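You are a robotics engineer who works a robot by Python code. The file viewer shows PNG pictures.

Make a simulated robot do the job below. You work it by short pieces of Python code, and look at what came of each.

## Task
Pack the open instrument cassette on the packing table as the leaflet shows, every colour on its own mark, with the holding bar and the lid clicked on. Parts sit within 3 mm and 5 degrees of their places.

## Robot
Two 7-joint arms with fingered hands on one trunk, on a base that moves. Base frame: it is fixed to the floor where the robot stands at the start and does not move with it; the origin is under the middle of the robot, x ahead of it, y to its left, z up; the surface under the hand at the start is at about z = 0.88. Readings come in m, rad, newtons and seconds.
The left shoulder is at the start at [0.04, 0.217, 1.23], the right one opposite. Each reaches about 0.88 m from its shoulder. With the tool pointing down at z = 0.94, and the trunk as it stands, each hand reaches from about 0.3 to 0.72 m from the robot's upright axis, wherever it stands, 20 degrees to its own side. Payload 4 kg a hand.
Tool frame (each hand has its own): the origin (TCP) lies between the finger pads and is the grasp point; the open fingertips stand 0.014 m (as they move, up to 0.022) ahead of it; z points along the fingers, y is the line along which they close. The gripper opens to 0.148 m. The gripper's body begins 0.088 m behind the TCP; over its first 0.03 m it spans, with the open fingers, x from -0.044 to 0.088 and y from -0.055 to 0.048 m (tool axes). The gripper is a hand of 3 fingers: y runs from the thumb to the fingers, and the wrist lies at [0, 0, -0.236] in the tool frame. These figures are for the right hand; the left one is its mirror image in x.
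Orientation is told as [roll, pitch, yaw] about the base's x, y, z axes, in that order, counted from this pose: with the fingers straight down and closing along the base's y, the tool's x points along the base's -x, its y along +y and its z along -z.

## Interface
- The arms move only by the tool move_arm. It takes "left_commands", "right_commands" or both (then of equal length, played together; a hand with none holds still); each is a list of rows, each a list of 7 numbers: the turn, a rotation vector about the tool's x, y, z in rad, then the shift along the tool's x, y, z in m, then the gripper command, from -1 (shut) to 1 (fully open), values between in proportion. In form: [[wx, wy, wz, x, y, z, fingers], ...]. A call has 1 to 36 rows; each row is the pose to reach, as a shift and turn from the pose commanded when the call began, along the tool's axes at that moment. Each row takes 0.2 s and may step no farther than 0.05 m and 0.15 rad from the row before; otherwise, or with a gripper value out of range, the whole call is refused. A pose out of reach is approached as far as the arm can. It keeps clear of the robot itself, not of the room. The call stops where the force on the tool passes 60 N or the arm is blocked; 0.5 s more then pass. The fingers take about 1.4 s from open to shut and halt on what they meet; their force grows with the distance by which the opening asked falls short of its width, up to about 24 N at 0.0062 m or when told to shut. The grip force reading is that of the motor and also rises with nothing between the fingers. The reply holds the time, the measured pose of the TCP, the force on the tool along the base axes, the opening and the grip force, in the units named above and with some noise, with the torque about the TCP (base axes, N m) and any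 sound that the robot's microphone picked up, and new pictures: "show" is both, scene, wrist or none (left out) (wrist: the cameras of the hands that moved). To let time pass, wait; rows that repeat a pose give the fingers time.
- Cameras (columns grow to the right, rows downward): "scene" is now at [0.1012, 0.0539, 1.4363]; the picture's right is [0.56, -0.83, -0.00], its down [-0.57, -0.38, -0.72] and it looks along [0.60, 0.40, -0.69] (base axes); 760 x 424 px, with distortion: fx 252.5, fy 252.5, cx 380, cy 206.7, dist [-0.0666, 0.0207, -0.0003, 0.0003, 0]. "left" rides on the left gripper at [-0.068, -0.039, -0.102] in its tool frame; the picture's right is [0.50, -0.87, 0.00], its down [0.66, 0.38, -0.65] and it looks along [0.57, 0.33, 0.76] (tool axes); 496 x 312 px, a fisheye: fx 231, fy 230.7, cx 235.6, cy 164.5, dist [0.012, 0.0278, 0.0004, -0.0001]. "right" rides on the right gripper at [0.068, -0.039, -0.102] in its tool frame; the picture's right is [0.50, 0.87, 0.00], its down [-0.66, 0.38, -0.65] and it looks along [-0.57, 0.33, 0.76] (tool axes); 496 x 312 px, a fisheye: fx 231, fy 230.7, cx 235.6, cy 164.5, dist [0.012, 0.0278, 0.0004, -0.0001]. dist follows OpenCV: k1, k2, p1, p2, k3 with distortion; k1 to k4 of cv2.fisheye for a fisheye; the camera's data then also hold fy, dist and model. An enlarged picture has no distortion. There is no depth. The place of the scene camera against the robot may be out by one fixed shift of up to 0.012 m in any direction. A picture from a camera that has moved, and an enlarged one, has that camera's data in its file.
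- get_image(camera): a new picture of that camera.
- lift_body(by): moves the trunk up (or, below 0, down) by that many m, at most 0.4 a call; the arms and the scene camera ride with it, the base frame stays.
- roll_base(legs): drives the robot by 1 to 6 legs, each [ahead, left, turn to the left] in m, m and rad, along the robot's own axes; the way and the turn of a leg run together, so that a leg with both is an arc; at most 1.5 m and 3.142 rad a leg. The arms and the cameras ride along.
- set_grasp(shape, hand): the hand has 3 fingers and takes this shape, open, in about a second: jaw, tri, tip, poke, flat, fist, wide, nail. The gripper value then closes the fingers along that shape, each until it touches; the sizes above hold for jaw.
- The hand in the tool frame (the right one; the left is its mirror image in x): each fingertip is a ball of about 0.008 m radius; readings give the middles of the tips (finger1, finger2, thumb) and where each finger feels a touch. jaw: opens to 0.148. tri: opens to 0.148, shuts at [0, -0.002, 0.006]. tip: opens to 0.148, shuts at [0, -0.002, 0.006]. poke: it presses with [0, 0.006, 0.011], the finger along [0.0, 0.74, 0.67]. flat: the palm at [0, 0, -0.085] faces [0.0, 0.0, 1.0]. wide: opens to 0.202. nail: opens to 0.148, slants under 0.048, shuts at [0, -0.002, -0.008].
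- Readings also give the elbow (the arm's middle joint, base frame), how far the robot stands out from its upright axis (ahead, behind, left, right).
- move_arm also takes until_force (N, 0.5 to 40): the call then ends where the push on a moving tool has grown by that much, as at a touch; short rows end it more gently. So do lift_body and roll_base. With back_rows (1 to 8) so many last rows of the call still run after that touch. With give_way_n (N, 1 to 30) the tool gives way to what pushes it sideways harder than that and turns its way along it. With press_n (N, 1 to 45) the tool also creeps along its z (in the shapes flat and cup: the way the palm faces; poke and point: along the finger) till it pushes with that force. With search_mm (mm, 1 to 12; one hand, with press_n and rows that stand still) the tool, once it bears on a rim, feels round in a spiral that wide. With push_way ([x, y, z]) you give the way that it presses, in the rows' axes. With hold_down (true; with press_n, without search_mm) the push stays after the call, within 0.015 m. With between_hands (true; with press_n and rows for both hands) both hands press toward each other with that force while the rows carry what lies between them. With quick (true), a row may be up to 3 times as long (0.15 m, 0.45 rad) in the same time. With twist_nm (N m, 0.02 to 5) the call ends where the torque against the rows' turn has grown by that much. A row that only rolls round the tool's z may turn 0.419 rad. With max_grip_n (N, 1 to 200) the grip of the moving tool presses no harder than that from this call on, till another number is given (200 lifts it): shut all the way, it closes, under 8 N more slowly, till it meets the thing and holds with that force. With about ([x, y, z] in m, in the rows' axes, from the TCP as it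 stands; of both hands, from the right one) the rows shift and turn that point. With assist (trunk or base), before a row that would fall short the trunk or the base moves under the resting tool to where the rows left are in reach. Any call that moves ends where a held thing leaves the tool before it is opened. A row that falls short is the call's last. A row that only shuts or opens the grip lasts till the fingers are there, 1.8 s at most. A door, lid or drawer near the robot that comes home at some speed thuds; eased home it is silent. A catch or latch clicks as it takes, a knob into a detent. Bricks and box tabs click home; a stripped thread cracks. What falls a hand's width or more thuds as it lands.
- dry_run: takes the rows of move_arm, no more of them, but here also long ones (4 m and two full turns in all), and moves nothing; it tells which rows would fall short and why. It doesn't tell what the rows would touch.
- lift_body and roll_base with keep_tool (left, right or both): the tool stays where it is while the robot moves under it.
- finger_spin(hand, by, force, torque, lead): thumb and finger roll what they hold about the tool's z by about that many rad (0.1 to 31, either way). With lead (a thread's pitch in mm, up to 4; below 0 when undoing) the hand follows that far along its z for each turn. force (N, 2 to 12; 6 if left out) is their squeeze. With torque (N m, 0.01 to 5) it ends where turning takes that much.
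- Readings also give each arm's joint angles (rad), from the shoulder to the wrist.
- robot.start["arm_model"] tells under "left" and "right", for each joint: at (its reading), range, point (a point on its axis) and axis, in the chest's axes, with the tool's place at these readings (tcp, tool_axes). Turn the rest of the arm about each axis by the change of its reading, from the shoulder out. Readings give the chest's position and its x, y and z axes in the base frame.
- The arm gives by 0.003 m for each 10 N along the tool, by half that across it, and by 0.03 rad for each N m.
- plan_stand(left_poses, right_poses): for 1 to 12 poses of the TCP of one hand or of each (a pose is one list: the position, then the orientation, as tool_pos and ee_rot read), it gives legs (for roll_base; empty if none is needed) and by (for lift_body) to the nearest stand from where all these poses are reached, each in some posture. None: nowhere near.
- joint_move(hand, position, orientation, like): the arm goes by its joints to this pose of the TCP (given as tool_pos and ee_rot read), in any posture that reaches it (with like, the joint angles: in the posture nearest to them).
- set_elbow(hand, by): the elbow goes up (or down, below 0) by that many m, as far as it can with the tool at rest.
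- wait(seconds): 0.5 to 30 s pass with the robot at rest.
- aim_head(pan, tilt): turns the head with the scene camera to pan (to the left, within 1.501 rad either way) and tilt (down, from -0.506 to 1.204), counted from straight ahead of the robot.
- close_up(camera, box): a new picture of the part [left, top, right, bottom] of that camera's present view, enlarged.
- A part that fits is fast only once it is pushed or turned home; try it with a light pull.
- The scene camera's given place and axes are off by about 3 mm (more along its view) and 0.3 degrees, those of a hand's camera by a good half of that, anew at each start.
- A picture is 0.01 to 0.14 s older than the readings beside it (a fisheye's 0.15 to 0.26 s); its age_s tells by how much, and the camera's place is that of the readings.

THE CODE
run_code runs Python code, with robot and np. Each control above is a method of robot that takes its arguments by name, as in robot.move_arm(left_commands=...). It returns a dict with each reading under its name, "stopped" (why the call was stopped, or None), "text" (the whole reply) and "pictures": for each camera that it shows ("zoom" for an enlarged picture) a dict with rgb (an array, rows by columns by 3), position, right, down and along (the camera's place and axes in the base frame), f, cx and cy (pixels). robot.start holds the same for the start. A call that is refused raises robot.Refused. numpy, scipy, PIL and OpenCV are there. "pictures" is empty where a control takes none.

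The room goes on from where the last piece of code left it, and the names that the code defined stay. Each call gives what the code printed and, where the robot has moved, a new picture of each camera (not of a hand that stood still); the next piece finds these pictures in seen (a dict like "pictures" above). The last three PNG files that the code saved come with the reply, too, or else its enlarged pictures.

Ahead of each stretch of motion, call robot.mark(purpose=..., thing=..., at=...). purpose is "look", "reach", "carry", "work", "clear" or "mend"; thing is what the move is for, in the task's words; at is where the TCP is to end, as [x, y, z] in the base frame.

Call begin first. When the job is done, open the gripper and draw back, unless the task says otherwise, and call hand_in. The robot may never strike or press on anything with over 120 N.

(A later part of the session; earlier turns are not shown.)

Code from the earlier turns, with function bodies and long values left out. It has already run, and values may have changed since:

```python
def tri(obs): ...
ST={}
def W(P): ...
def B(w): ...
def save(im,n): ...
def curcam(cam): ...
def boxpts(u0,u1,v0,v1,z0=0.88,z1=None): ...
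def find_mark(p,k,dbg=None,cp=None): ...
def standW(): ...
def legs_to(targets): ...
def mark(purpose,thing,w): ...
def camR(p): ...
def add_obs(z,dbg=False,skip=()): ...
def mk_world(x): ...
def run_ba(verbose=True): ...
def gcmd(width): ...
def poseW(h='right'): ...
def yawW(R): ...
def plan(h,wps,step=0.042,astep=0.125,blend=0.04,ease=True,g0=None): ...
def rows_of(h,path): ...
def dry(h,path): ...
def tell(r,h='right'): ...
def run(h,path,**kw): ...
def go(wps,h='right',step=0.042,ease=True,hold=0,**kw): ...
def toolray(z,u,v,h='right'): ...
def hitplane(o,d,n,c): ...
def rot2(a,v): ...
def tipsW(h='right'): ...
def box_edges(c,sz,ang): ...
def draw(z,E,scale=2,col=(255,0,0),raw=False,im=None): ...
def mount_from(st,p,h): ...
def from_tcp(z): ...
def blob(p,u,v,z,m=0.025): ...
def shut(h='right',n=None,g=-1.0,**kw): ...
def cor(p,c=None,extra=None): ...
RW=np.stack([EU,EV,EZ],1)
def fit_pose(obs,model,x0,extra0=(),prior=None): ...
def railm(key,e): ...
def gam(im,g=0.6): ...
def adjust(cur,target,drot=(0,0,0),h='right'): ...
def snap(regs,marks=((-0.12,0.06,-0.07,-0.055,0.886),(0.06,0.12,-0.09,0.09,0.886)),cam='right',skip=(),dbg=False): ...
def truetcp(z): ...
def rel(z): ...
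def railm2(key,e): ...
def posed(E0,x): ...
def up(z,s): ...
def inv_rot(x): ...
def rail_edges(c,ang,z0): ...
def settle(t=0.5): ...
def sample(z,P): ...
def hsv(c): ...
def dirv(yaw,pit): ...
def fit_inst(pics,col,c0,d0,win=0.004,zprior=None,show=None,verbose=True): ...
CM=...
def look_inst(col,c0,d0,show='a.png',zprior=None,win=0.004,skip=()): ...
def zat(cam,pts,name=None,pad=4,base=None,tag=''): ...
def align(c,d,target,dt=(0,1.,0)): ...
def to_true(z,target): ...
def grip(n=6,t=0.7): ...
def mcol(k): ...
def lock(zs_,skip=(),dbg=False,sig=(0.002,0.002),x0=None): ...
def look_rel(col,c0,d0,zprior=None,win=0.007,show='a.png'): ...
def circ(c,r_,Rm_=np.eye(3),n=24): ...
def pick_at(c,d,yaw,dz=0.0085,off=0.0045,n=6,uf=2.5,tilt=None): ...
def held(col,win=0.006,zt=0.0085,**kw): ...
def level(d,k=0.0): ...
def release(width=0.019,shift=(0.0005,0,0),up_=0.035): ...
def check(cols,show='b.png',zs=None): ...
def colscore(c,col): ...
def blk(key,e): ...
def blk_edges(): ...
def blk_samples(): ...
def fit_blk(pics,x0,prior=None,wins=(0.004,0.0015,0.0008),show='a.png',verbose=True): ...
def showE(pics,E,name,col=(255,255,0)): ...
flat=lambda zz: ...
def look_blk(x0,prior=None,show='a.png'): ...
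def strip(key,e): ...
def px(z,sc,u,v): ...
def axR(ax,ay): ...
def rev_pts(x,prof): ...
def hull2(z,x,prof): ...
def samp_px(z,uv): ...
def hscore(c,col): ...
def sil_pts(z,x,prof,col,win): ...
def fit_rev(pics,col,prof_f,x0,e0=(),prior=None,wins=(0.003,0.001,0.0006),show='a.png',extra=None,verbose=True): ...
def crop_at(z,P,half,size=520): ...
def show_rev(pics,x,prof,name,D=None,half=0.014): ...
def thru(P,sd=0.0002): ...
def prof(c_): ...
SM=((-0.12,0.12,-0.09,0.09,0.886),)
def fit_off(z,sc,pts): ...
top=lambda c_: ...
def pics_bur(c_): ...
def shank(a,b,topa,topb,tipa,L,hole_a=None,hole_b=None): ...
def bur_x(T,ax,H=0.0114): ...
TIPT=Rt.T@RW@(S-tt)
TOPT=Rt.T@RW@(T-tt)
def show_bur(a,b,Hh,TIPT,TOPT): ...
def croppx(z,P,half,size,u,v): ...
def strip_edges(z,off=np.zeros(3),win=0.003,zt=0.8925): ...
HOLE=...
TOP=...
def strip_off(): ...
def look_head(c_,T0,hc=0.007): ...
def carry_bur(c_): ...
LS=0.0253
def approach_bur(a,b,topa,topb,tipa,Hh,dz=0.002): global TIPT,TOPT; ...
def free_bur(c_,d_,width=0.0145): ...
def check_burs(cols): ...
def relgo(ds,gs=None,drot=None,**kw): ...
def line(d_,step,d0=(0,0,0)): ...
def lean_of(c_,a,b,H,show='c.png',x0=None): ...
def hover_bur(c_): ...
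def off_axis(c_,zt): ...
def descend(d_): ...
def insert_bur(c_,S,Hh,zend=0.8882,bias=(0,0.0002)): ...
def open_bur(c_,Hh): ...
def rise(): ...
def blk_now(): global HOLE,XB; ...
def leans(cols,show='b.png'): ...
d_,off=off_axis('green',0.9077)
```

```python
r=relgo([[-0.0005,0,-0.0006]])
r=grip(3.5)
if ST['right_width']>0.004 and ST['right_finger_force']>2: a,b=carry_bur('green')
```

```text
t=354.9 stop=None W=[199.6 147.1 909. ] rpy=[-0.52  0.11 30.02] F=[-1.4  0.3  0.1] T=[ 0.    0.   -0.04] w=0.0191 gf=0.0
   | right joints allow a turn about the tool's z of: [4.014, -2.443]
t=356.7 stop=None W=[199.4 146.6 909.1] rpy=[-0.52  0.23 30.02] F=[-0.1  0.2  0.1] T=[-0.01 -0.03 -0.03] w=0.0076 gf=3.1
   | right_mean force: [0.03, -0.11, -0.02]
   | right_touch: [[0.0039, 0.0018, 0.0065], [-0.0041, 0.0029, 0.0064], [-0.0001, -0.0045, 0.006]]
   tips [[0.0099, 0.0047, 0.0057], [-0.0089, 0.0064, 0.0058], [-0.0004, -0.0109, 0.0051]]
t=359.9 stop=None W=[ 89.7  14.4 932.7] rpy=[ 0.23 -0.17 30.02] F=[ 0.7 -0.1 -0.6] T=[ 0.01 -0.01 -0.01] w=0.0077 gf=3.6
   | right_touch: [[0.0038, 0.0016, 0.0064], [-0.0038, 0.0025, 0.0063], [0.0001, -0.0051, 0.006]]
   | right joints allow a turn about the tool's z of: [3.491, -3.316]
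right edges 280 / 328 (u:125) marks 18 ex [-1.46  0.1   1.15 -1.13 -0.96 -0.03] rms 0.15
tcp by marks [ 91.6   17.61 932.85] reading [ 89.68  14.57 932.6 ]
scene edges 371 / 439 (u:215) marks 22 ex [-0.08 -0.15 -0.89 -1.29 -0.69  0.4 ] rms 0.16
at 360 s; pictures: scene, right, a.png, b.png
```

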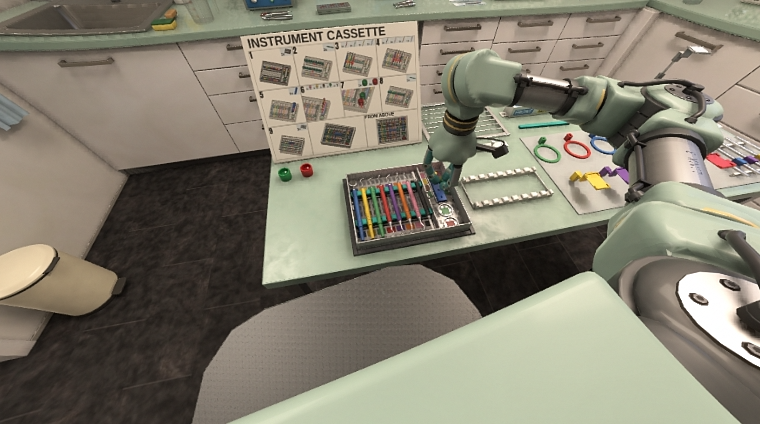

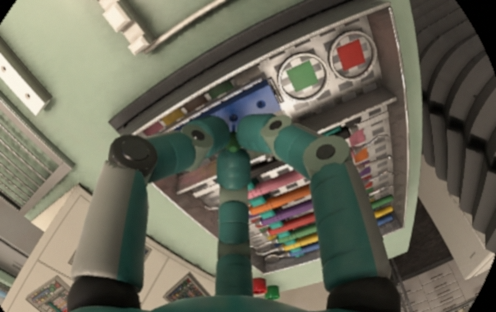

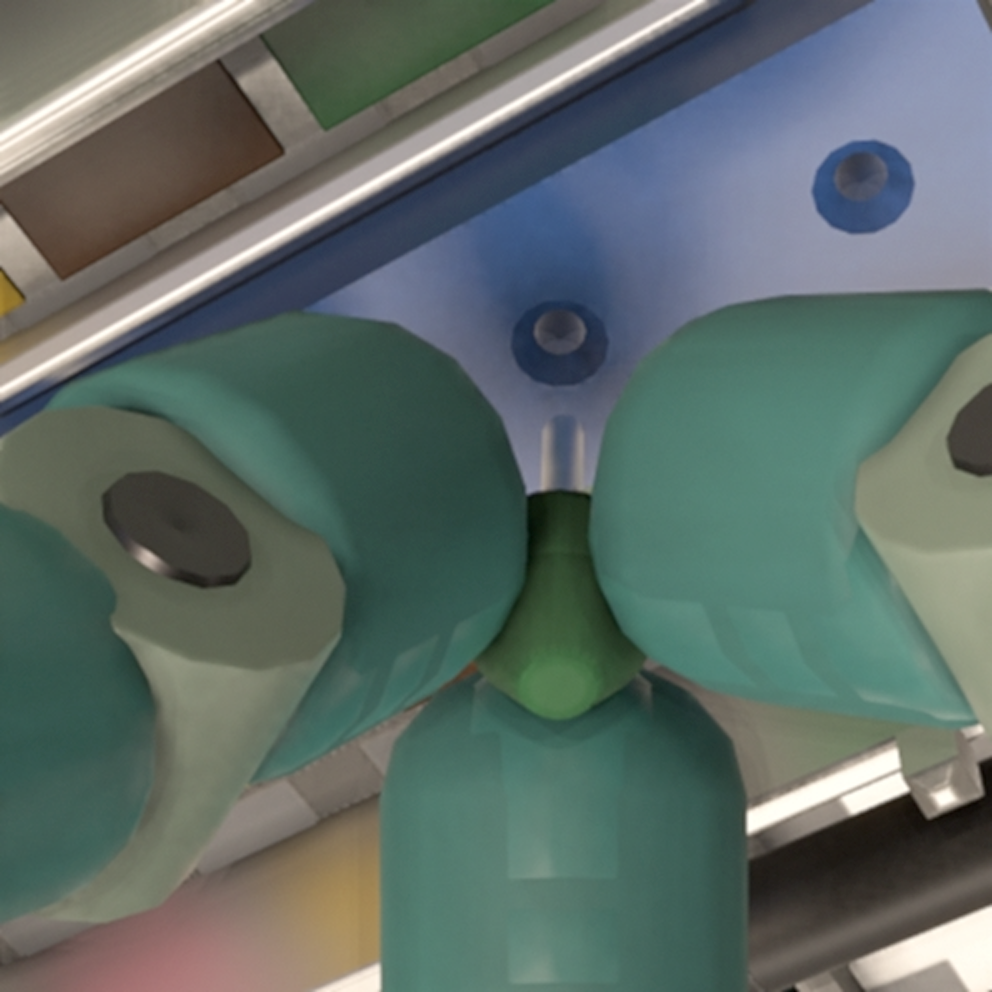

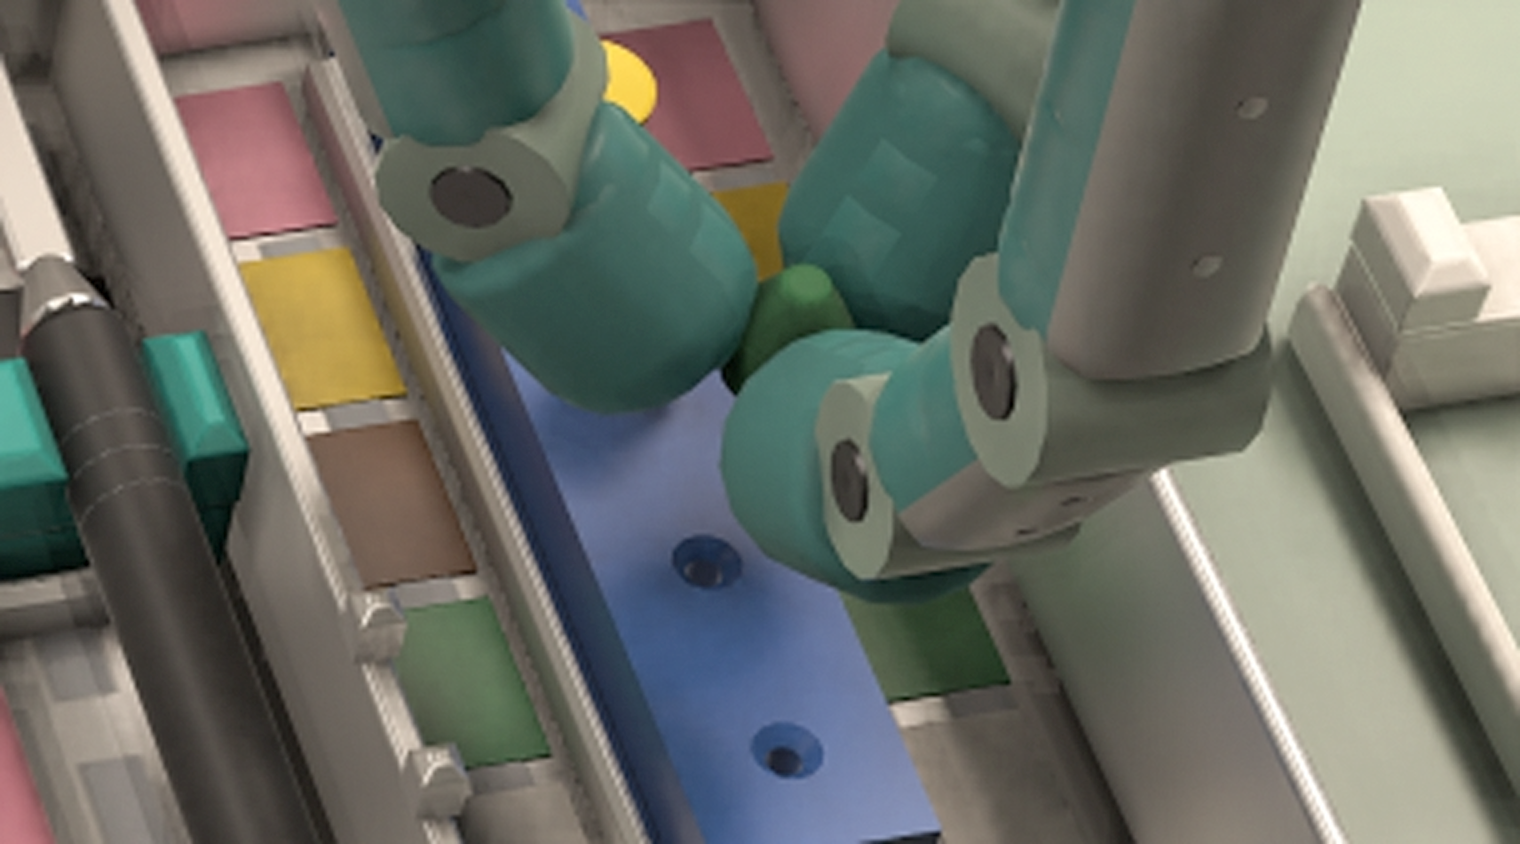

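```python
def approach_bur(a,b,topa,topb,tipa,Hh,dz=0.002,lean=(1.5,1.5)):
    global TIPT,TOPT
    T,S,ax=shank(a,b,topa,topb,tipa,LS)
    tt,Rt=truetcp(a);TIPT=Rt.T@RW@(S-tt);TOPT=Rt.T@RW@(T-tt);dt=np.r_[np.radians(lean),1.];dt/=np.linalg.norm(dt)
    w1,R1=align(S,ax,Hh+[-0.0002,0,dz],dt)
    r=go([(w1,R1,None,0.004)],until_force=1.5);settle()
P,e=tri([px(a,2,560,342),px(b,2,707,561)]);Hh=W(P);print('hole',np.round(Hh*1000,2),e)
approach_bur(a,b,(557,689),(804,284),(563.5,431),Hh)
a,b=pics_bur('green');S,T=show_bur(a,b,Hh,TIPT,TOPT);print('lean',np.degrees((T-S)[:2]/LS))
```

```text
hole [ 91.52  17.13 898.4 ] [0.0, 0.0]
top [ 92.35  16.59 935.04] [0.0002, 0.0002] L 0.0253 tip [ 91.84  16.69 909.74] lean [ 1.1 -0.2]
t=361.8 stop=None W=[ 89.3  14.4 924.1] rpy=[ 1.26  1.15 29.91] F=[ 0.2 -0.1 -0.4] T=[ 0.01 -0.   -0.01] w=0.0082 gf=3.7
   | right_touch: [[0.0044, 0.0017, 0.0057], [-0.0038, 0.0029, 0.0065], [0.0006, -0.0051, 0.006]]
   | right joints allow a turn about the tool's z of: [3.491, -3.316]
right edges 292 / 355 (u:140) marks 19 ex [-1.82 -0.26  1.45 -0.86  0.07  1.44] rms 0.18
tcp by marks [ 91.6   18.65 923.58] reading [ 89.21  14.38 924.1 ]
scene edges 380 / 452 (u:217) marks 21 ex [-0.15 -0.17 -0.91 -1.32 -0.65  0.3 ] rms 0.16
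tip [ 91.74  17.01 900.51] minus hole [ 0.22 -0.12  2.11]
lean [1.3812 1.5603]
at 362 s; pictures: scene, right, a.png
```

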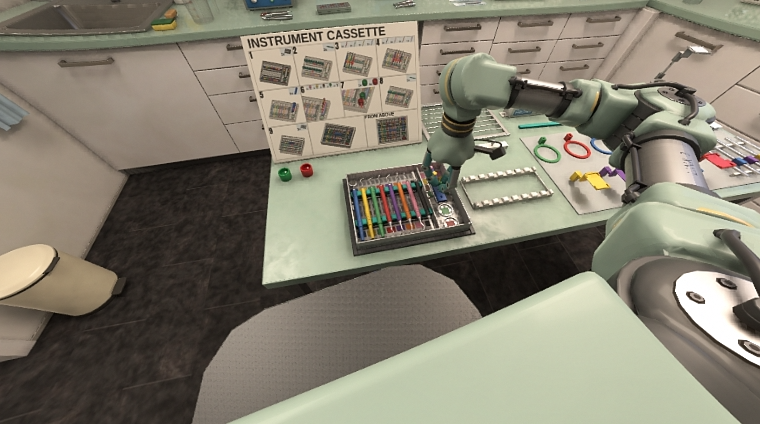

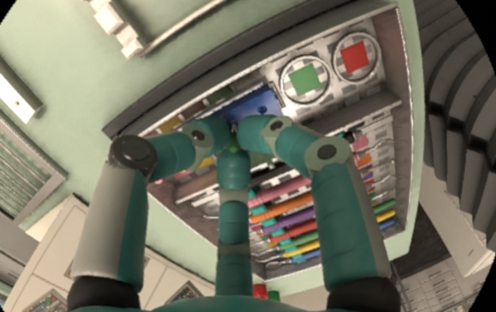

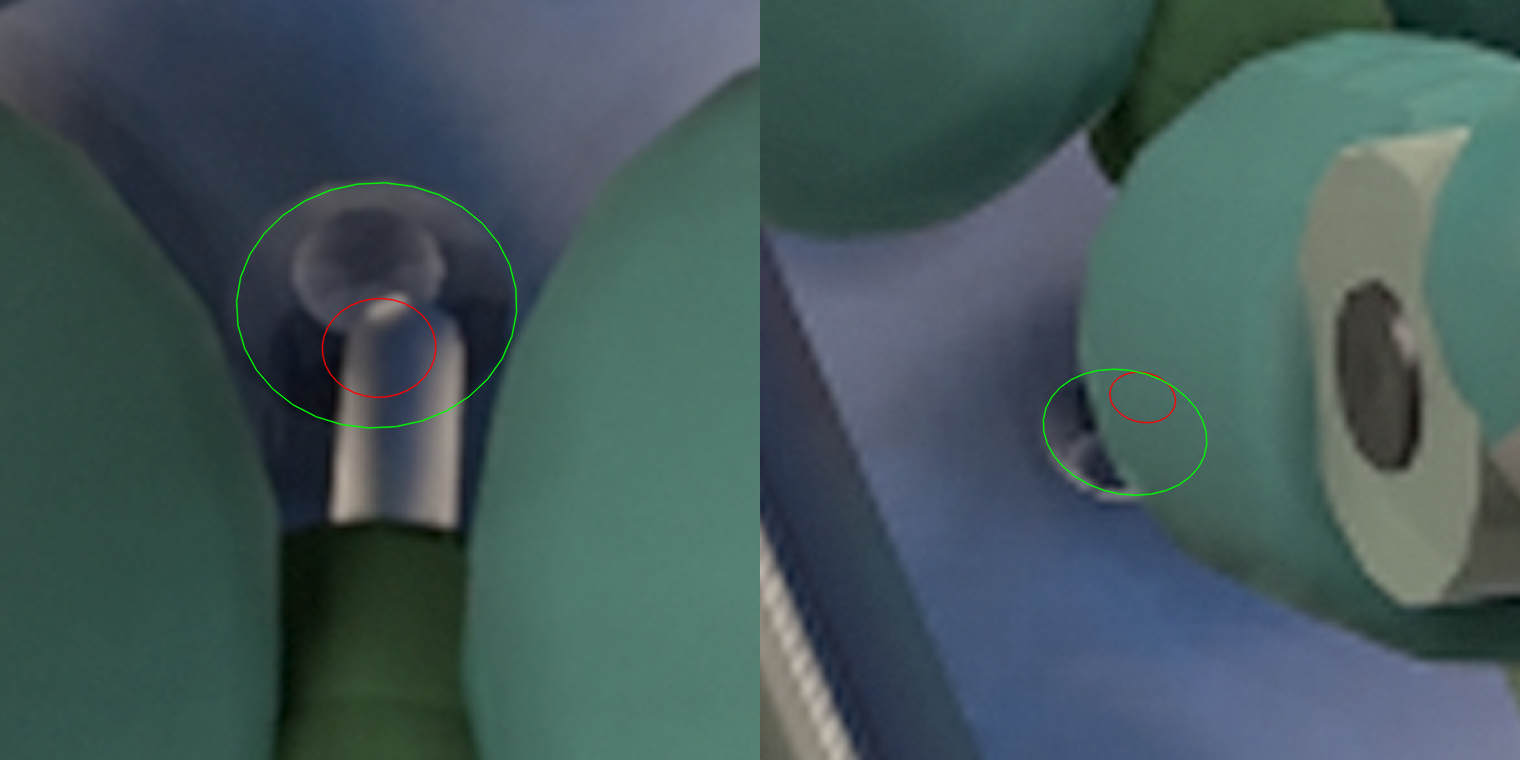

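```python
tt,Rt=truetcp(a);dd=Rt.T@RW@np.array([-0.00025,-0.00043,0]);TIPT=TIPT+dd;TOPT=TOPT+dd;S=S+[-0.00025,-0.00043,0];Hh=Hh+[0.00007,0.00013,0]
a,b,S,T=insert_bur('green',S,Hh,bias=(0.0004,0.0003))
save(gam(up(a,2),0.8),'c.png');save(gam(up(b,2),0.8),'b.png')
```

```text
t=364.2 stop=None W=[ 88.3  15.6 913. ] rpy=[ 1.32  1.09 29.91] F=[-0.5 -0.5  0.7] T=[0.01 0.01 0.03] w=0.0086 gf=4.0
   | right_touch: [[0.0041, 0.0019, 0.006], [-0.0043, 0.0029, 0.0053], [0.0006, -0.0058, 0.0048]]
   | right joints allow a turn about the tool's z of: [3.491, -3.142]
t=364.7 stop=None W=[ 88.1  15.5 913. ] rpy=[ 1.38  1.09 29.97] F=[-0.1  0.   1. ] T=[-0.01 -0.02  0.01] w=0.0086 gf=3.3
   | right_mean force: [0.37, 0.15, 0.56]
   | right_touch: [[0.0043, 0.0024, 0.0058], [-0.0041, 0.0024, 0.005], [0.0013, -0.0049, 0.005]]
right edges 279 / 351 (u:122) marks 19 ex [-2.17 -1.18  1.1   0.59  3.92  4.65] rms 0.17
tcp by marks [ 91.36  19.36 911.38] reading [ 88.07  15.52 913.  ]
scene edges 352 / 420 (u:200) marks 21 ex [ 0.15 -0.2  -0.85 -1.32 -1.15  0.28] rms 0.17
tip [ 91.24  17.19 888.33] minus hole [ -0.35  -0.07 -10.07]
top [ 91.86  17.99 913.61] minus hole [ 0.27  0.73 15.21]
at 365 s; pictures: scene, right, a.png, c.png, b.png
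```

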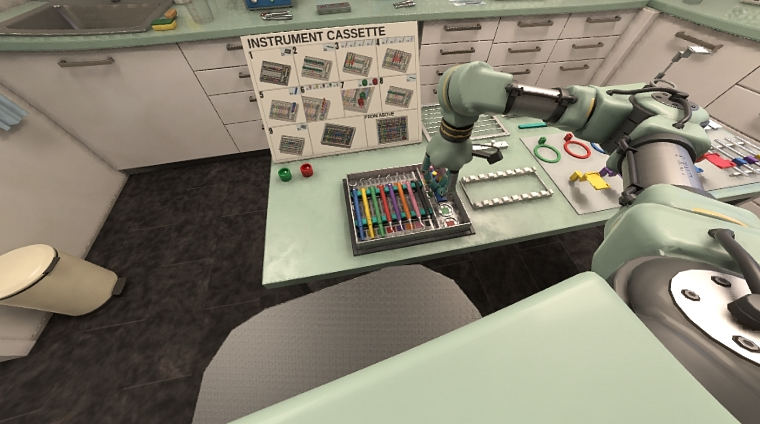

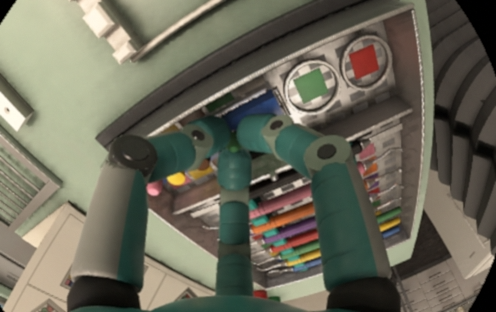

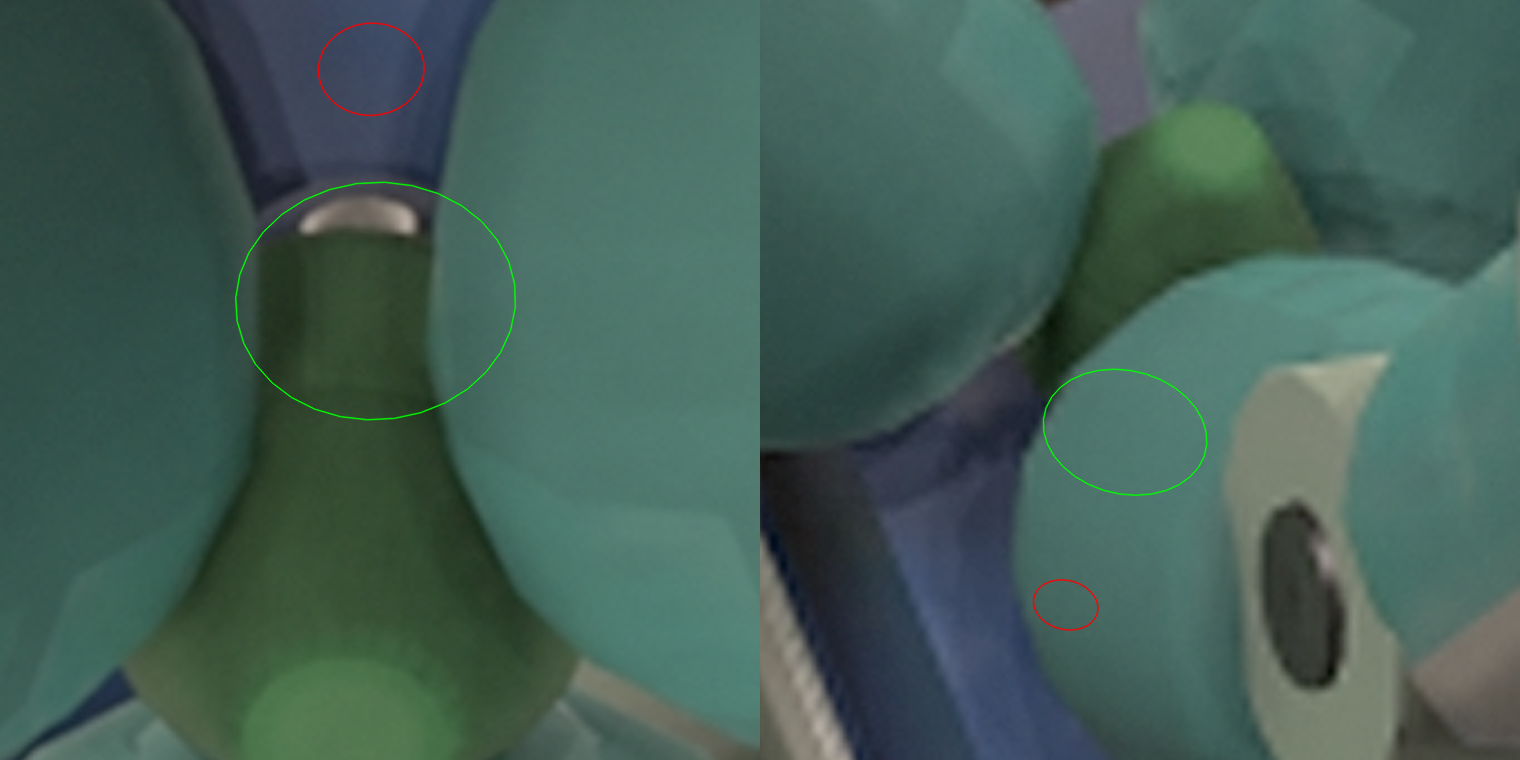

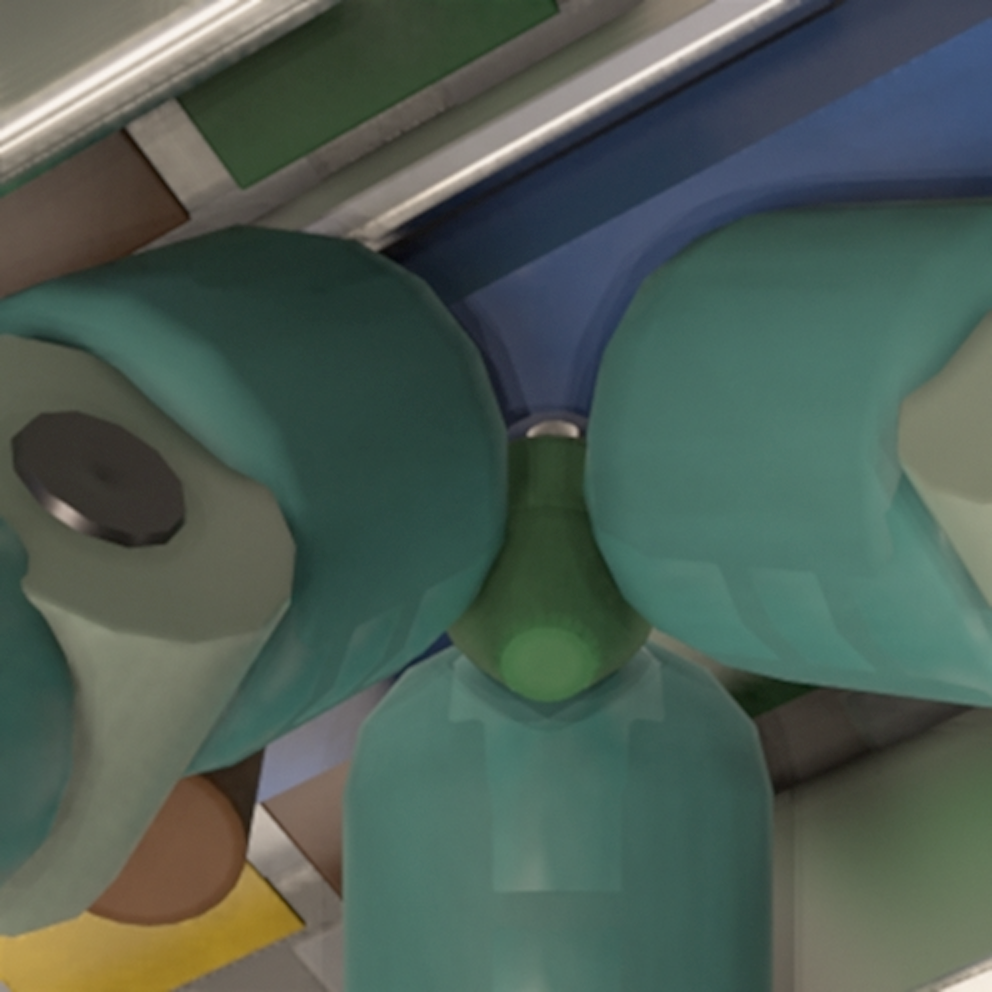

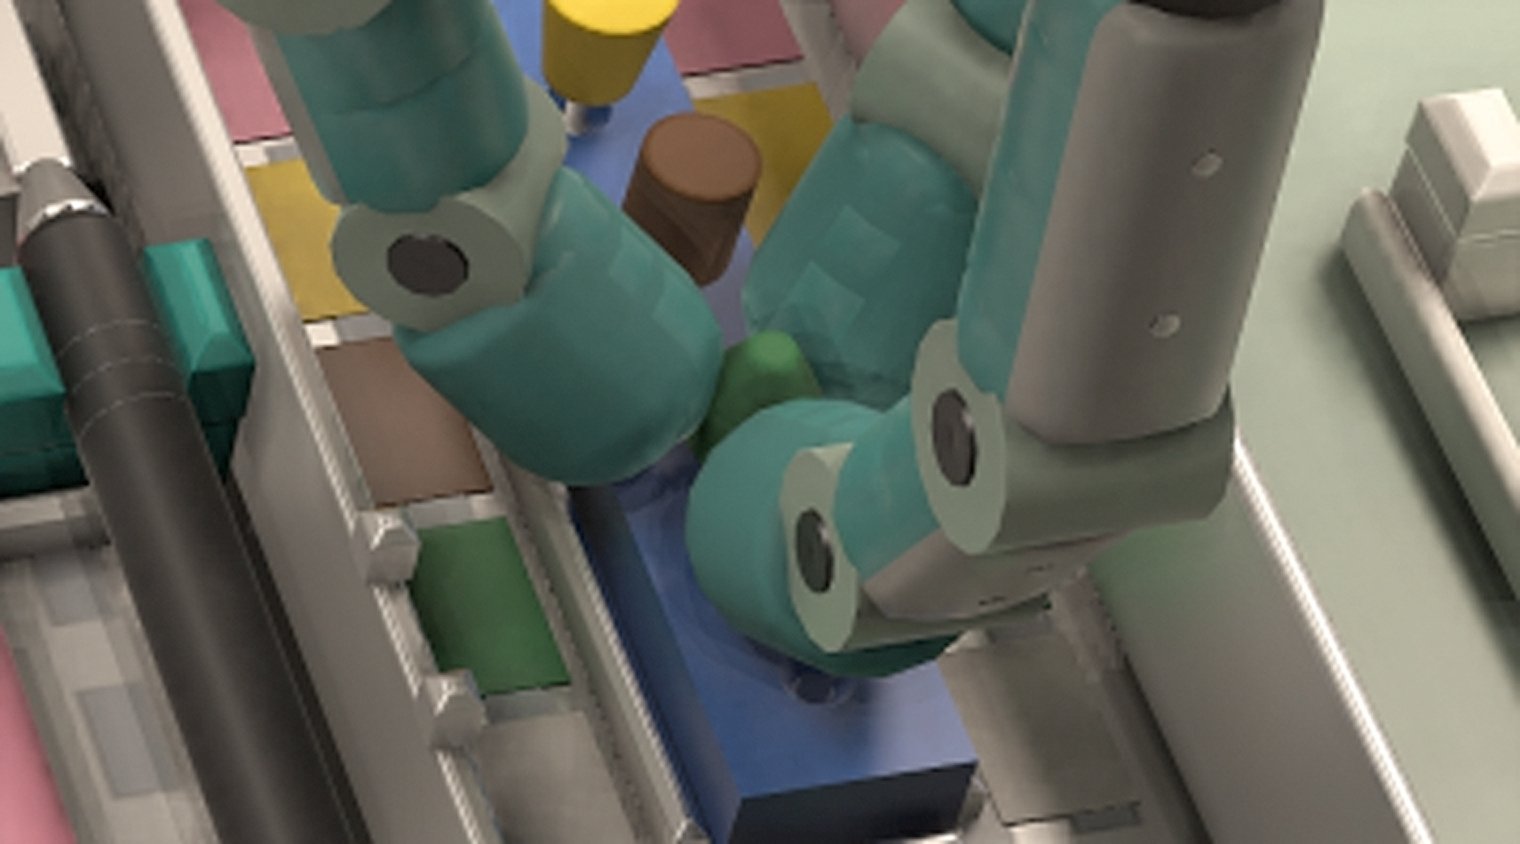

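```python
P1,e=tri([px(a,2,547,662),px(b,2,772,352)]);o1=W(P1)-Hh;print(np.round(W(P1)*1000,2),e,np.round(o1*1000,2))
o2=(o1+(T-Hh))/2;d_=np.r_[np.clip(np.array([0.0010,0.0010])-o2[:2],-0.0009,0.0009),0.0002];print(d_)
r=relgo([d_,d_]);settle()
a,b=pics_bur('green');S,T=show_bur(a,b,Hh,TIPT,TOPT);print('top minus hole',np.round((T-Hh)*1000,2))
x,a,b=open_bur('green',Hh)
blk_now();x=lean_of('green',a,b,HOLE['green'])
```

```text
[ 91.99  18.17 913.51] [0.0002, 0.0002] [ 0.39  0.91 15.11]
[0.0007 0.0002 0.0002]
t=365.5 stop=None W=[ 88.6  15.9 913.1] rpy=[ 1.38  1.09 29.97] F=[-0.5 -1.8  0.8] T=[-0.    0.02  0.  ] w=0.0085 gf=3.9
   | right_touch: [[0.0039, 0.002, 0.0055], [-0.0028, 0.0029, 0.0061], [0.001, -0.0051, 0.0047]]
   | right joints allow a turn about the tool's z of: [3.491, -3.142]
right edges 284 / 353 (u:117) marks 19 ex [-2.2  -1.02  1.19  1.07  4.5   5.14] rms 0.17
tcp by marks [ 91.7   19.76 911.71] reading [ 88.47  15.83 913.3 ]
scene edges 361 / 427 (u:203) marks 21 ex [ 0.23 -0.18 -0.88 -1.3  -1.3   0.42] rms 0.17
tip [ 91.59  17.57 888.65] minus hole [-0.01  0.31 -9.75]
top minus hole [ 0.61  1.13 15.53]
t=367.2 stop=None W=[ 88.8  15.6 913.2] rpy=[ 1.38  1.09 29.97] F=[-0.5  0.4 -0.1] T=[ 0.04 -0.01 -0.01] w=0.0177 gf=0.0
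   | right_mean force: [0.21, -0.31, 0.48]
   | right joints allow a turn about the tool's z of: [3.491, -3.142]
right edges 191 / 251 (u:73) marks 14 ex [-2.08  0.33  0.08 -0.14  2.    3.15] rms 0.15
tcp by marks [ 92.01  19.29 911.55] reading [ 88.83  15.63 913.2 ]
scene edges 352 / 411 (u:193) marks 22 ex [ 0.21 -0.2  -0.7  -1.37 -1.29  0.09] rms 0.18
green base [ 92.33  17.94 902.65] lean(u,v) [3.4 3.3] e [] sd [0.07 0.06 0.08] [0.7 0.7] n [70, 60] med 0.15
   top minus hole [ 1.41  1.34 15.62]
right edges 195 / 257 (u:78) marks 14 ex [-2.12  0.34  0.09 -0.13  2.22  3.21] rms 0.16
tcp by marks [ 92.    19.31 911.55] reading [ 88.83  15.63 913.2 ]
scene edges 349 / 408 (u:191) marks 22 ex [ 0.25 -0.16 -0.68 -1.32 -1.35  0.09] rms 0.17
block [ 91.56  38.37 885.94] [-0.   -0.   -0.08] sd [0.06 0.11 0.12] [0.03 0.03 0.11] n [38, 75] med 0.22
green base [ 92.32  17.97 902.66] lean(u,v) [3.5 3. ] e [] sd [0.07 0.05 0.08] [0.6 0.7] n [70, 60] med 0.16
   top minus hole [ 1.48  1.19 16.08]
at 368 s; pictures: scene, right, a.png, c.png
```

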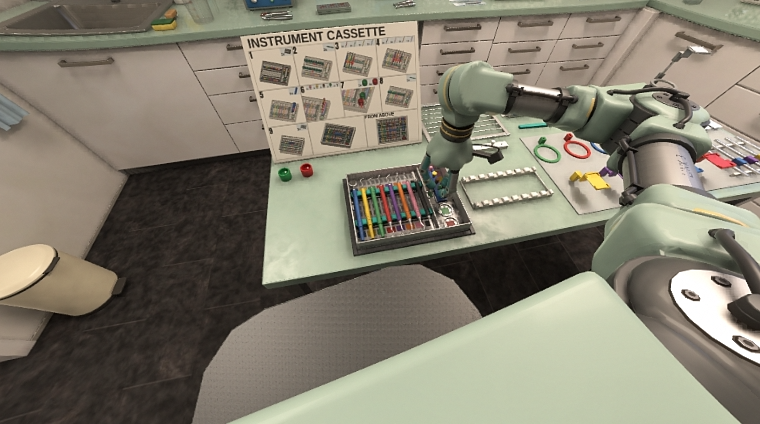

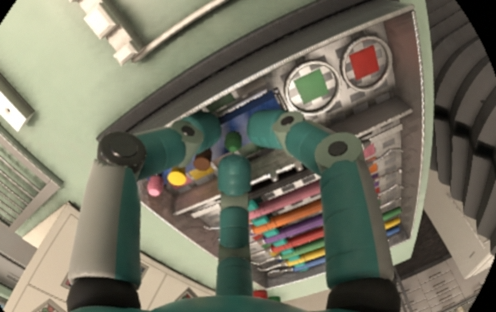

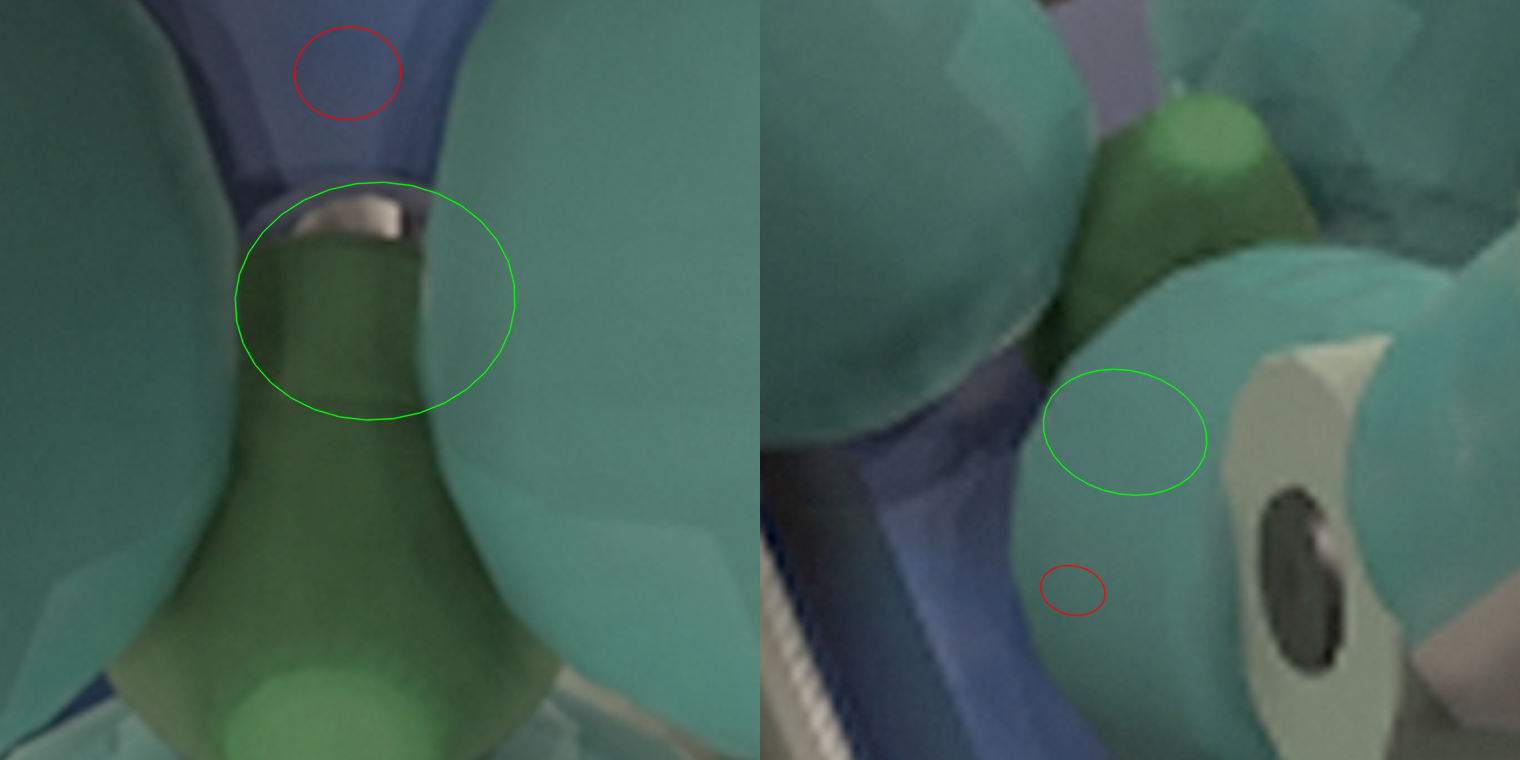

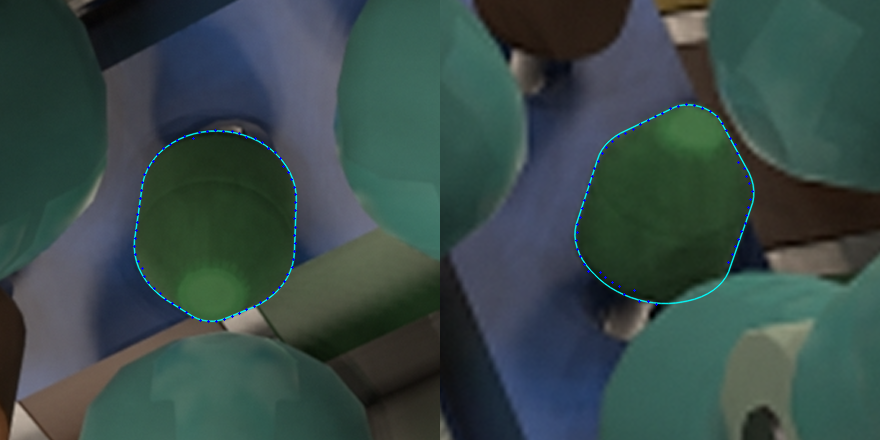

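```python
mark('mend','green bur',poseW()[0]+[0.0006,0,0])
r=grip(3)
r=relgo([[0.0002,0,0.0005],[0.0008,-0.0001,0.0005],[0.0008,-0.0001,0.0002]]);settle()
a,b=pics_bur('green');S,T=show_bur(a,b,HOLE['green'],TIPT,TOPT);print('top minus hole',np.round((T-HOLE['green'])*1000,2))
x,a,b=open_bur('green',Hh)
blk_now();x=lean_of('green',a,b,HOLE['green'])
```

```text
t=369.5 stop=None W=[ 88.8  15.6 913.2] rpy=[ 1.38  1.09 29.97] F=[-0.6  0.6  0.5] T=[0.01 0.02 0.  ] w=0.0062 gf=3.3
   | right_mean force: [0.23, -0.12, -0.06]
   | right_touch: [[0.0038, 0.0027, 0.0058], [-0.0042, 0.0029, 0.0059], [0.0009, -0.0048, 0.0066]]
   tips [[0.0097, 0.005, 0.0062], [-0.0088, 0.0058, 0.0066], [-0.0001, -0.0123, 0.0059]]
t=370.5 stop=None W=[ 90.2  15.8 913.2] rpy=[ 1.38  1.09 29.97] F=[-0.1 -0.2  0.6] T=[ 0.   -0.02  0.  ] w=0.0063 gf=2.9
   | right_touch: [[0.0038, 0.002, 0.006], [-0.0036, 0.0028, 0.0059], [-0.0009, -0.0043, 0.0062]]
   | right joints allow a turn about the tool's z of: [3.491, -3.142]
right edges 267 / 357 (u:111) marks 18 ex [-2.38  0.3   0.4   0.02  1.97  4.04] rms 0.18
tcp by marks [ 92.78  19.96 912.02] reading [ 90.26  15.96 913.3 ]
scene edges 361 / 431 (u:198) marks 21 ex [ 0.01 -0.35 -0.82 -1.56 -0.85  0.26] rms 0.17
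tip [ 92.65  17.79 888.96] minus hole [ 1.12  0.42 -8.98]
top minus hole [ 1.75  1.23 16.3 ]
t=372.0 stop=None W=[ 90.4  16.  913.3] rpy=[ 1.38  1.09 29.97] F=[-0.3  0.5  0.6] T=[ 0.   -0.02  0.02] w=0.0171 gf=0.1
   | right_mean force: [0.16, 0.03, 0.24]
   | right joints allow a turn about the tool's z of: [3.491, -3.142]
right edges 213 / 270 (u:89) marks 14 ex [-1.99  0.31  0.34 -0.05  0.03  2.79] rms 0.16
tcp by marks [ 92.88  19.91 912.08] reading [ 90.36  15.94 913.2 ]
scene edges 356 / 422 (u:194) marks 22 ex [ 0.31 -0.22 -0.72 -1.39 -1.45  0.14] rms 0.17
green base [ 92.88  18.47 902.53] lean(u,v) [5.  6.7] e [] sd [0.08 0.06 0.08] [0.6 0.8] n [70, 58] med 0.16
   top minus hole [ 2.28  2.53 15.41]
right edges 214 / 278 (u:85) marks 15 ex [-1.96  0.27  0.33 -0.38 -0.    2.74] rms 0.18
tcp by marks [ 92.87  19.9  912.09] reading [ 90.36  15.94 913.2 ]
scene edges 357 / 424 (u:195) marks 22 ex [ 0.25 -0.2  -0.71 -1.36 -1.35  0.07] rms 0.17
block [ 91.93  38.53 885.91] [-0.   -0.   -0.07] sd [0.07 0.1  0.12] [0.03 0.03 0.11] n [40, 77] med 0.23
green base [ 92.88  18.52 902.52] lean(u,v) [4.9 5.9] e [] sd [0.06 0.05 0.08] [0.6 0.6] n [70, 59] med 0.15
   top minus hole [ 1.95  2.17 15.91]
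at 373 s; pictures: scene, a.png, c.png
```

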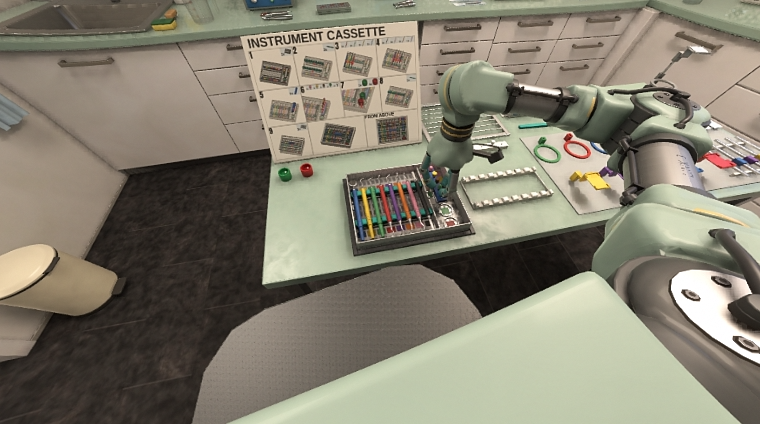

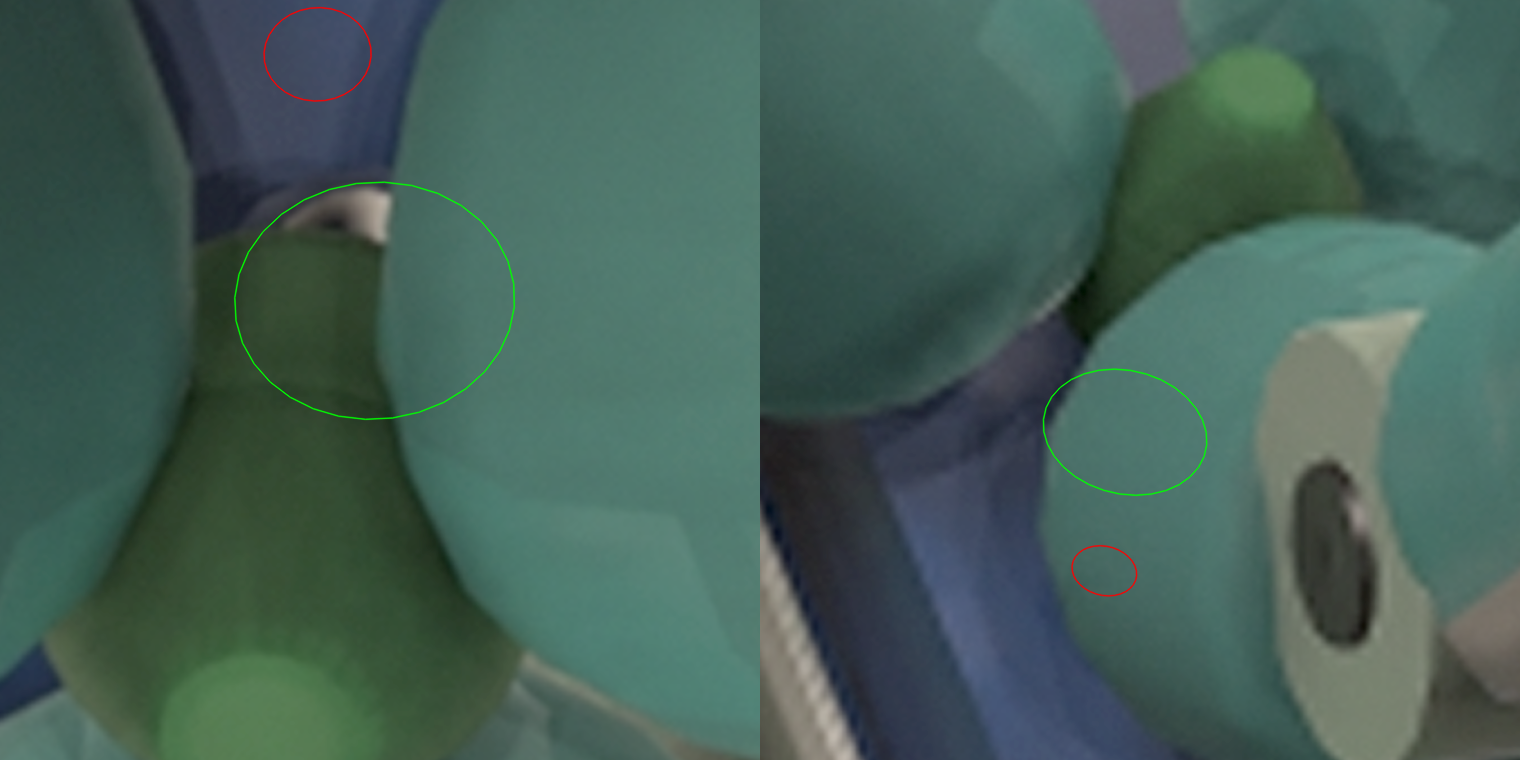

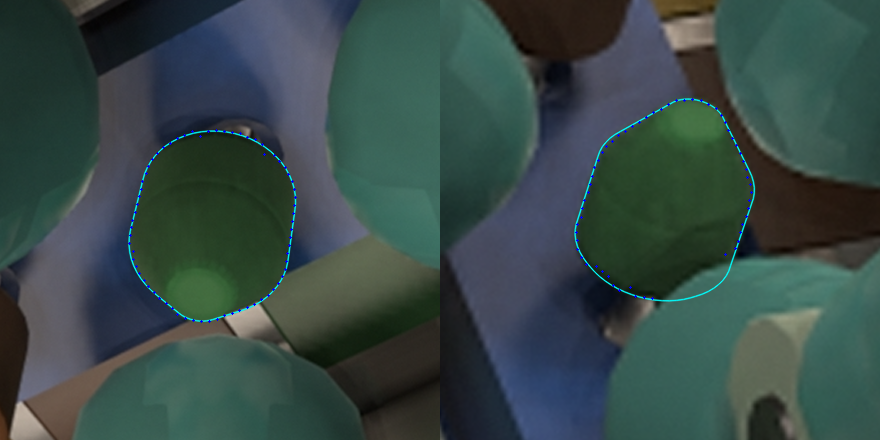

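```python
mark('mend','green bur',poseW()[0]+[-0.0021,-0.0017,0])
r=relgo([[-0.0021,-0.0017,0]]*2);settle()
a,b=pics_bur('green');FG=np.array([0.00046,-0.00138,0]);print('finger centre minus hole',np.round((truetcp(a)[0]+FG-HOLE['green'])*1000,2))
```

```text
t=373.1 stop=None W=[ 87.6  14.  911.8] rpy=[ 1.2   1.09 29.79] F=[ 1.   0.  -0.2] T=[0.04 0.03 0.  ] w=0.0171 gf=0.0
   | right joints allow a turn about the tool's z of: [3.491, -3.142]
right edges 213 / 245 (u:88) marks 13 ex [-2.5   0.17  0.22  2.89  2.04  4.38] rms 0.18
tcp by marks [ 90.95  18.13 910.98] reading [ 87.38  13.74 911.7 ]
scene edges 327 / 367 (u:186) marks 18 ex [ 0.15 -0.2  -0.64 -1.42 -1.15  0.22] rms 0.17
finger centre minus hole [-0.49 -0.78 13.08]
at 374 s; pictures: scene, 1316_zoom.png, 1318_zoom.png, 1319_zoom.png
```

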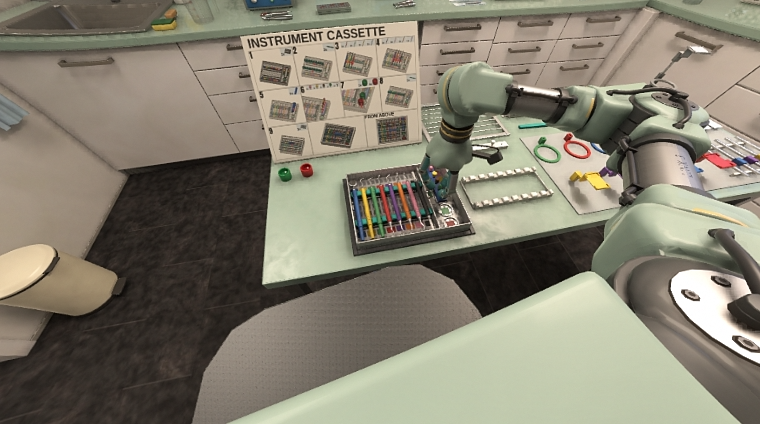

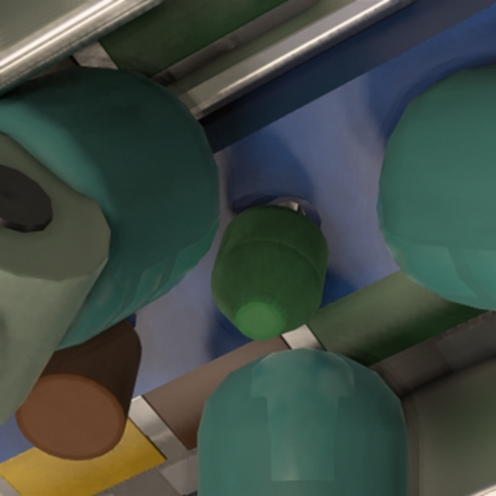

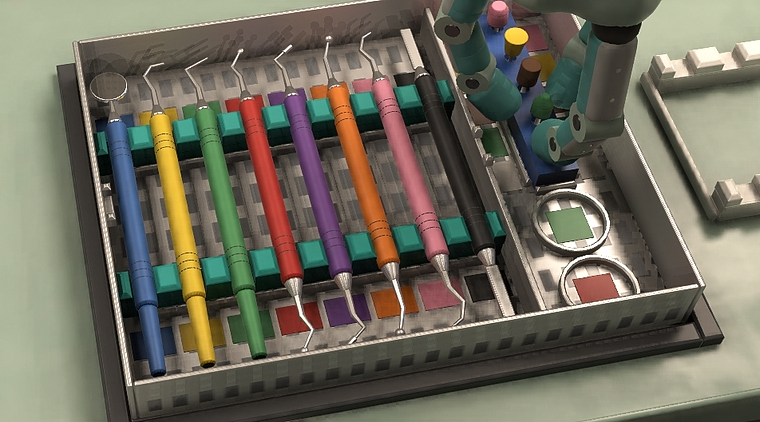

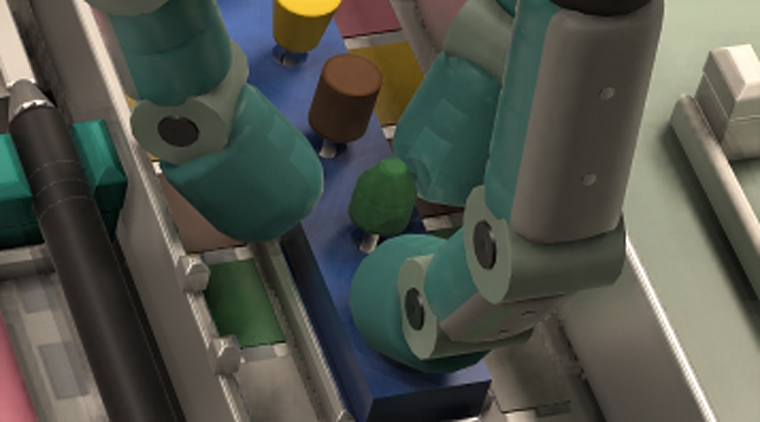

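```python
r=relgo([[-0.0002,0,0.0008]])
r=grip(3)
a,b=pics_bur('green');print('finger centre minus hole',np.round((truetcp(a)[0]+FG-HOLE['green'])*1000,2))
blk_now()
save(gam(up(a,2),0.8),'a.png');save(gam(up(b,2),0.8),'b.png')
```

```text
t=374.2 stop=None W=[ 88.1  14.5 913. ] rpy=[ 1.32  1.09 29.97] F=[ 0.6 -0.3 -0.4] T=[ 0.04 -0.   -0.01] w=0.0171 gf=0.0
   | right joints allow a turn about the tool's z of: [3.491, -3.316]
t=376.0 stop=None W=[ 88.2  14.5 913.1] rpy=[ 1.32  1.09 29.97] F=[0.  0.4 0. ] T=[-0.01 -0.02  0.  ] w=0.0056 gf=3.2
   | right_mean force: [-0.22, 0.16, -0.09]
   | right_touch: [[0.0045, 0.003, 0.0058], [-0.0037, 0.0031, 0.0055], [0.0001, -0.005, 0.0075]]
   tips [[0.0099, 0.0064, 0.0058], [-0.0098, 0.0063, 0.0056], [0.0002, -0.0107, 0.0062]]
right edges 281 / 352 (u:120) marks 19 ex [-1.95  0.42 -0.09  0.18  2.61  2.84] rms 0.19
tcp by marks [ 91.25  17.81 912.44] reading [ 88.22  14.55 913.1 ]
scene edges 357 / 427 (u:198) marks 21 ex [ 0.01 -0.09 -0.83 -1.27 -0.88  0.17] rms 0.17
finger centre minus hole [-0.19 -1.1  14.54]
right edges 273 / 348 (u:115) marks 18 ex [-1.95  0.43 -0.07  0.1   2.64  2.67] rms 0.18
tcp by marks [ 91.23  17.82 912.45] reading [ 88.22  14.55 913.1 ]
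scene edges 359 / 423 (u:200) marks 21 ex [ 0.05 -0.14 -0.82 -1.35 -0.93  0.23] rms 0.17
block [ 91.81  38.37 885.97] [-0.    0.   -0.08] sd [0.09 0.1  0.15] [0.03 0.03 0.15] n [28, 58] med 0.20
at 376 s; pictures: scene, right, a.png, b.png
```

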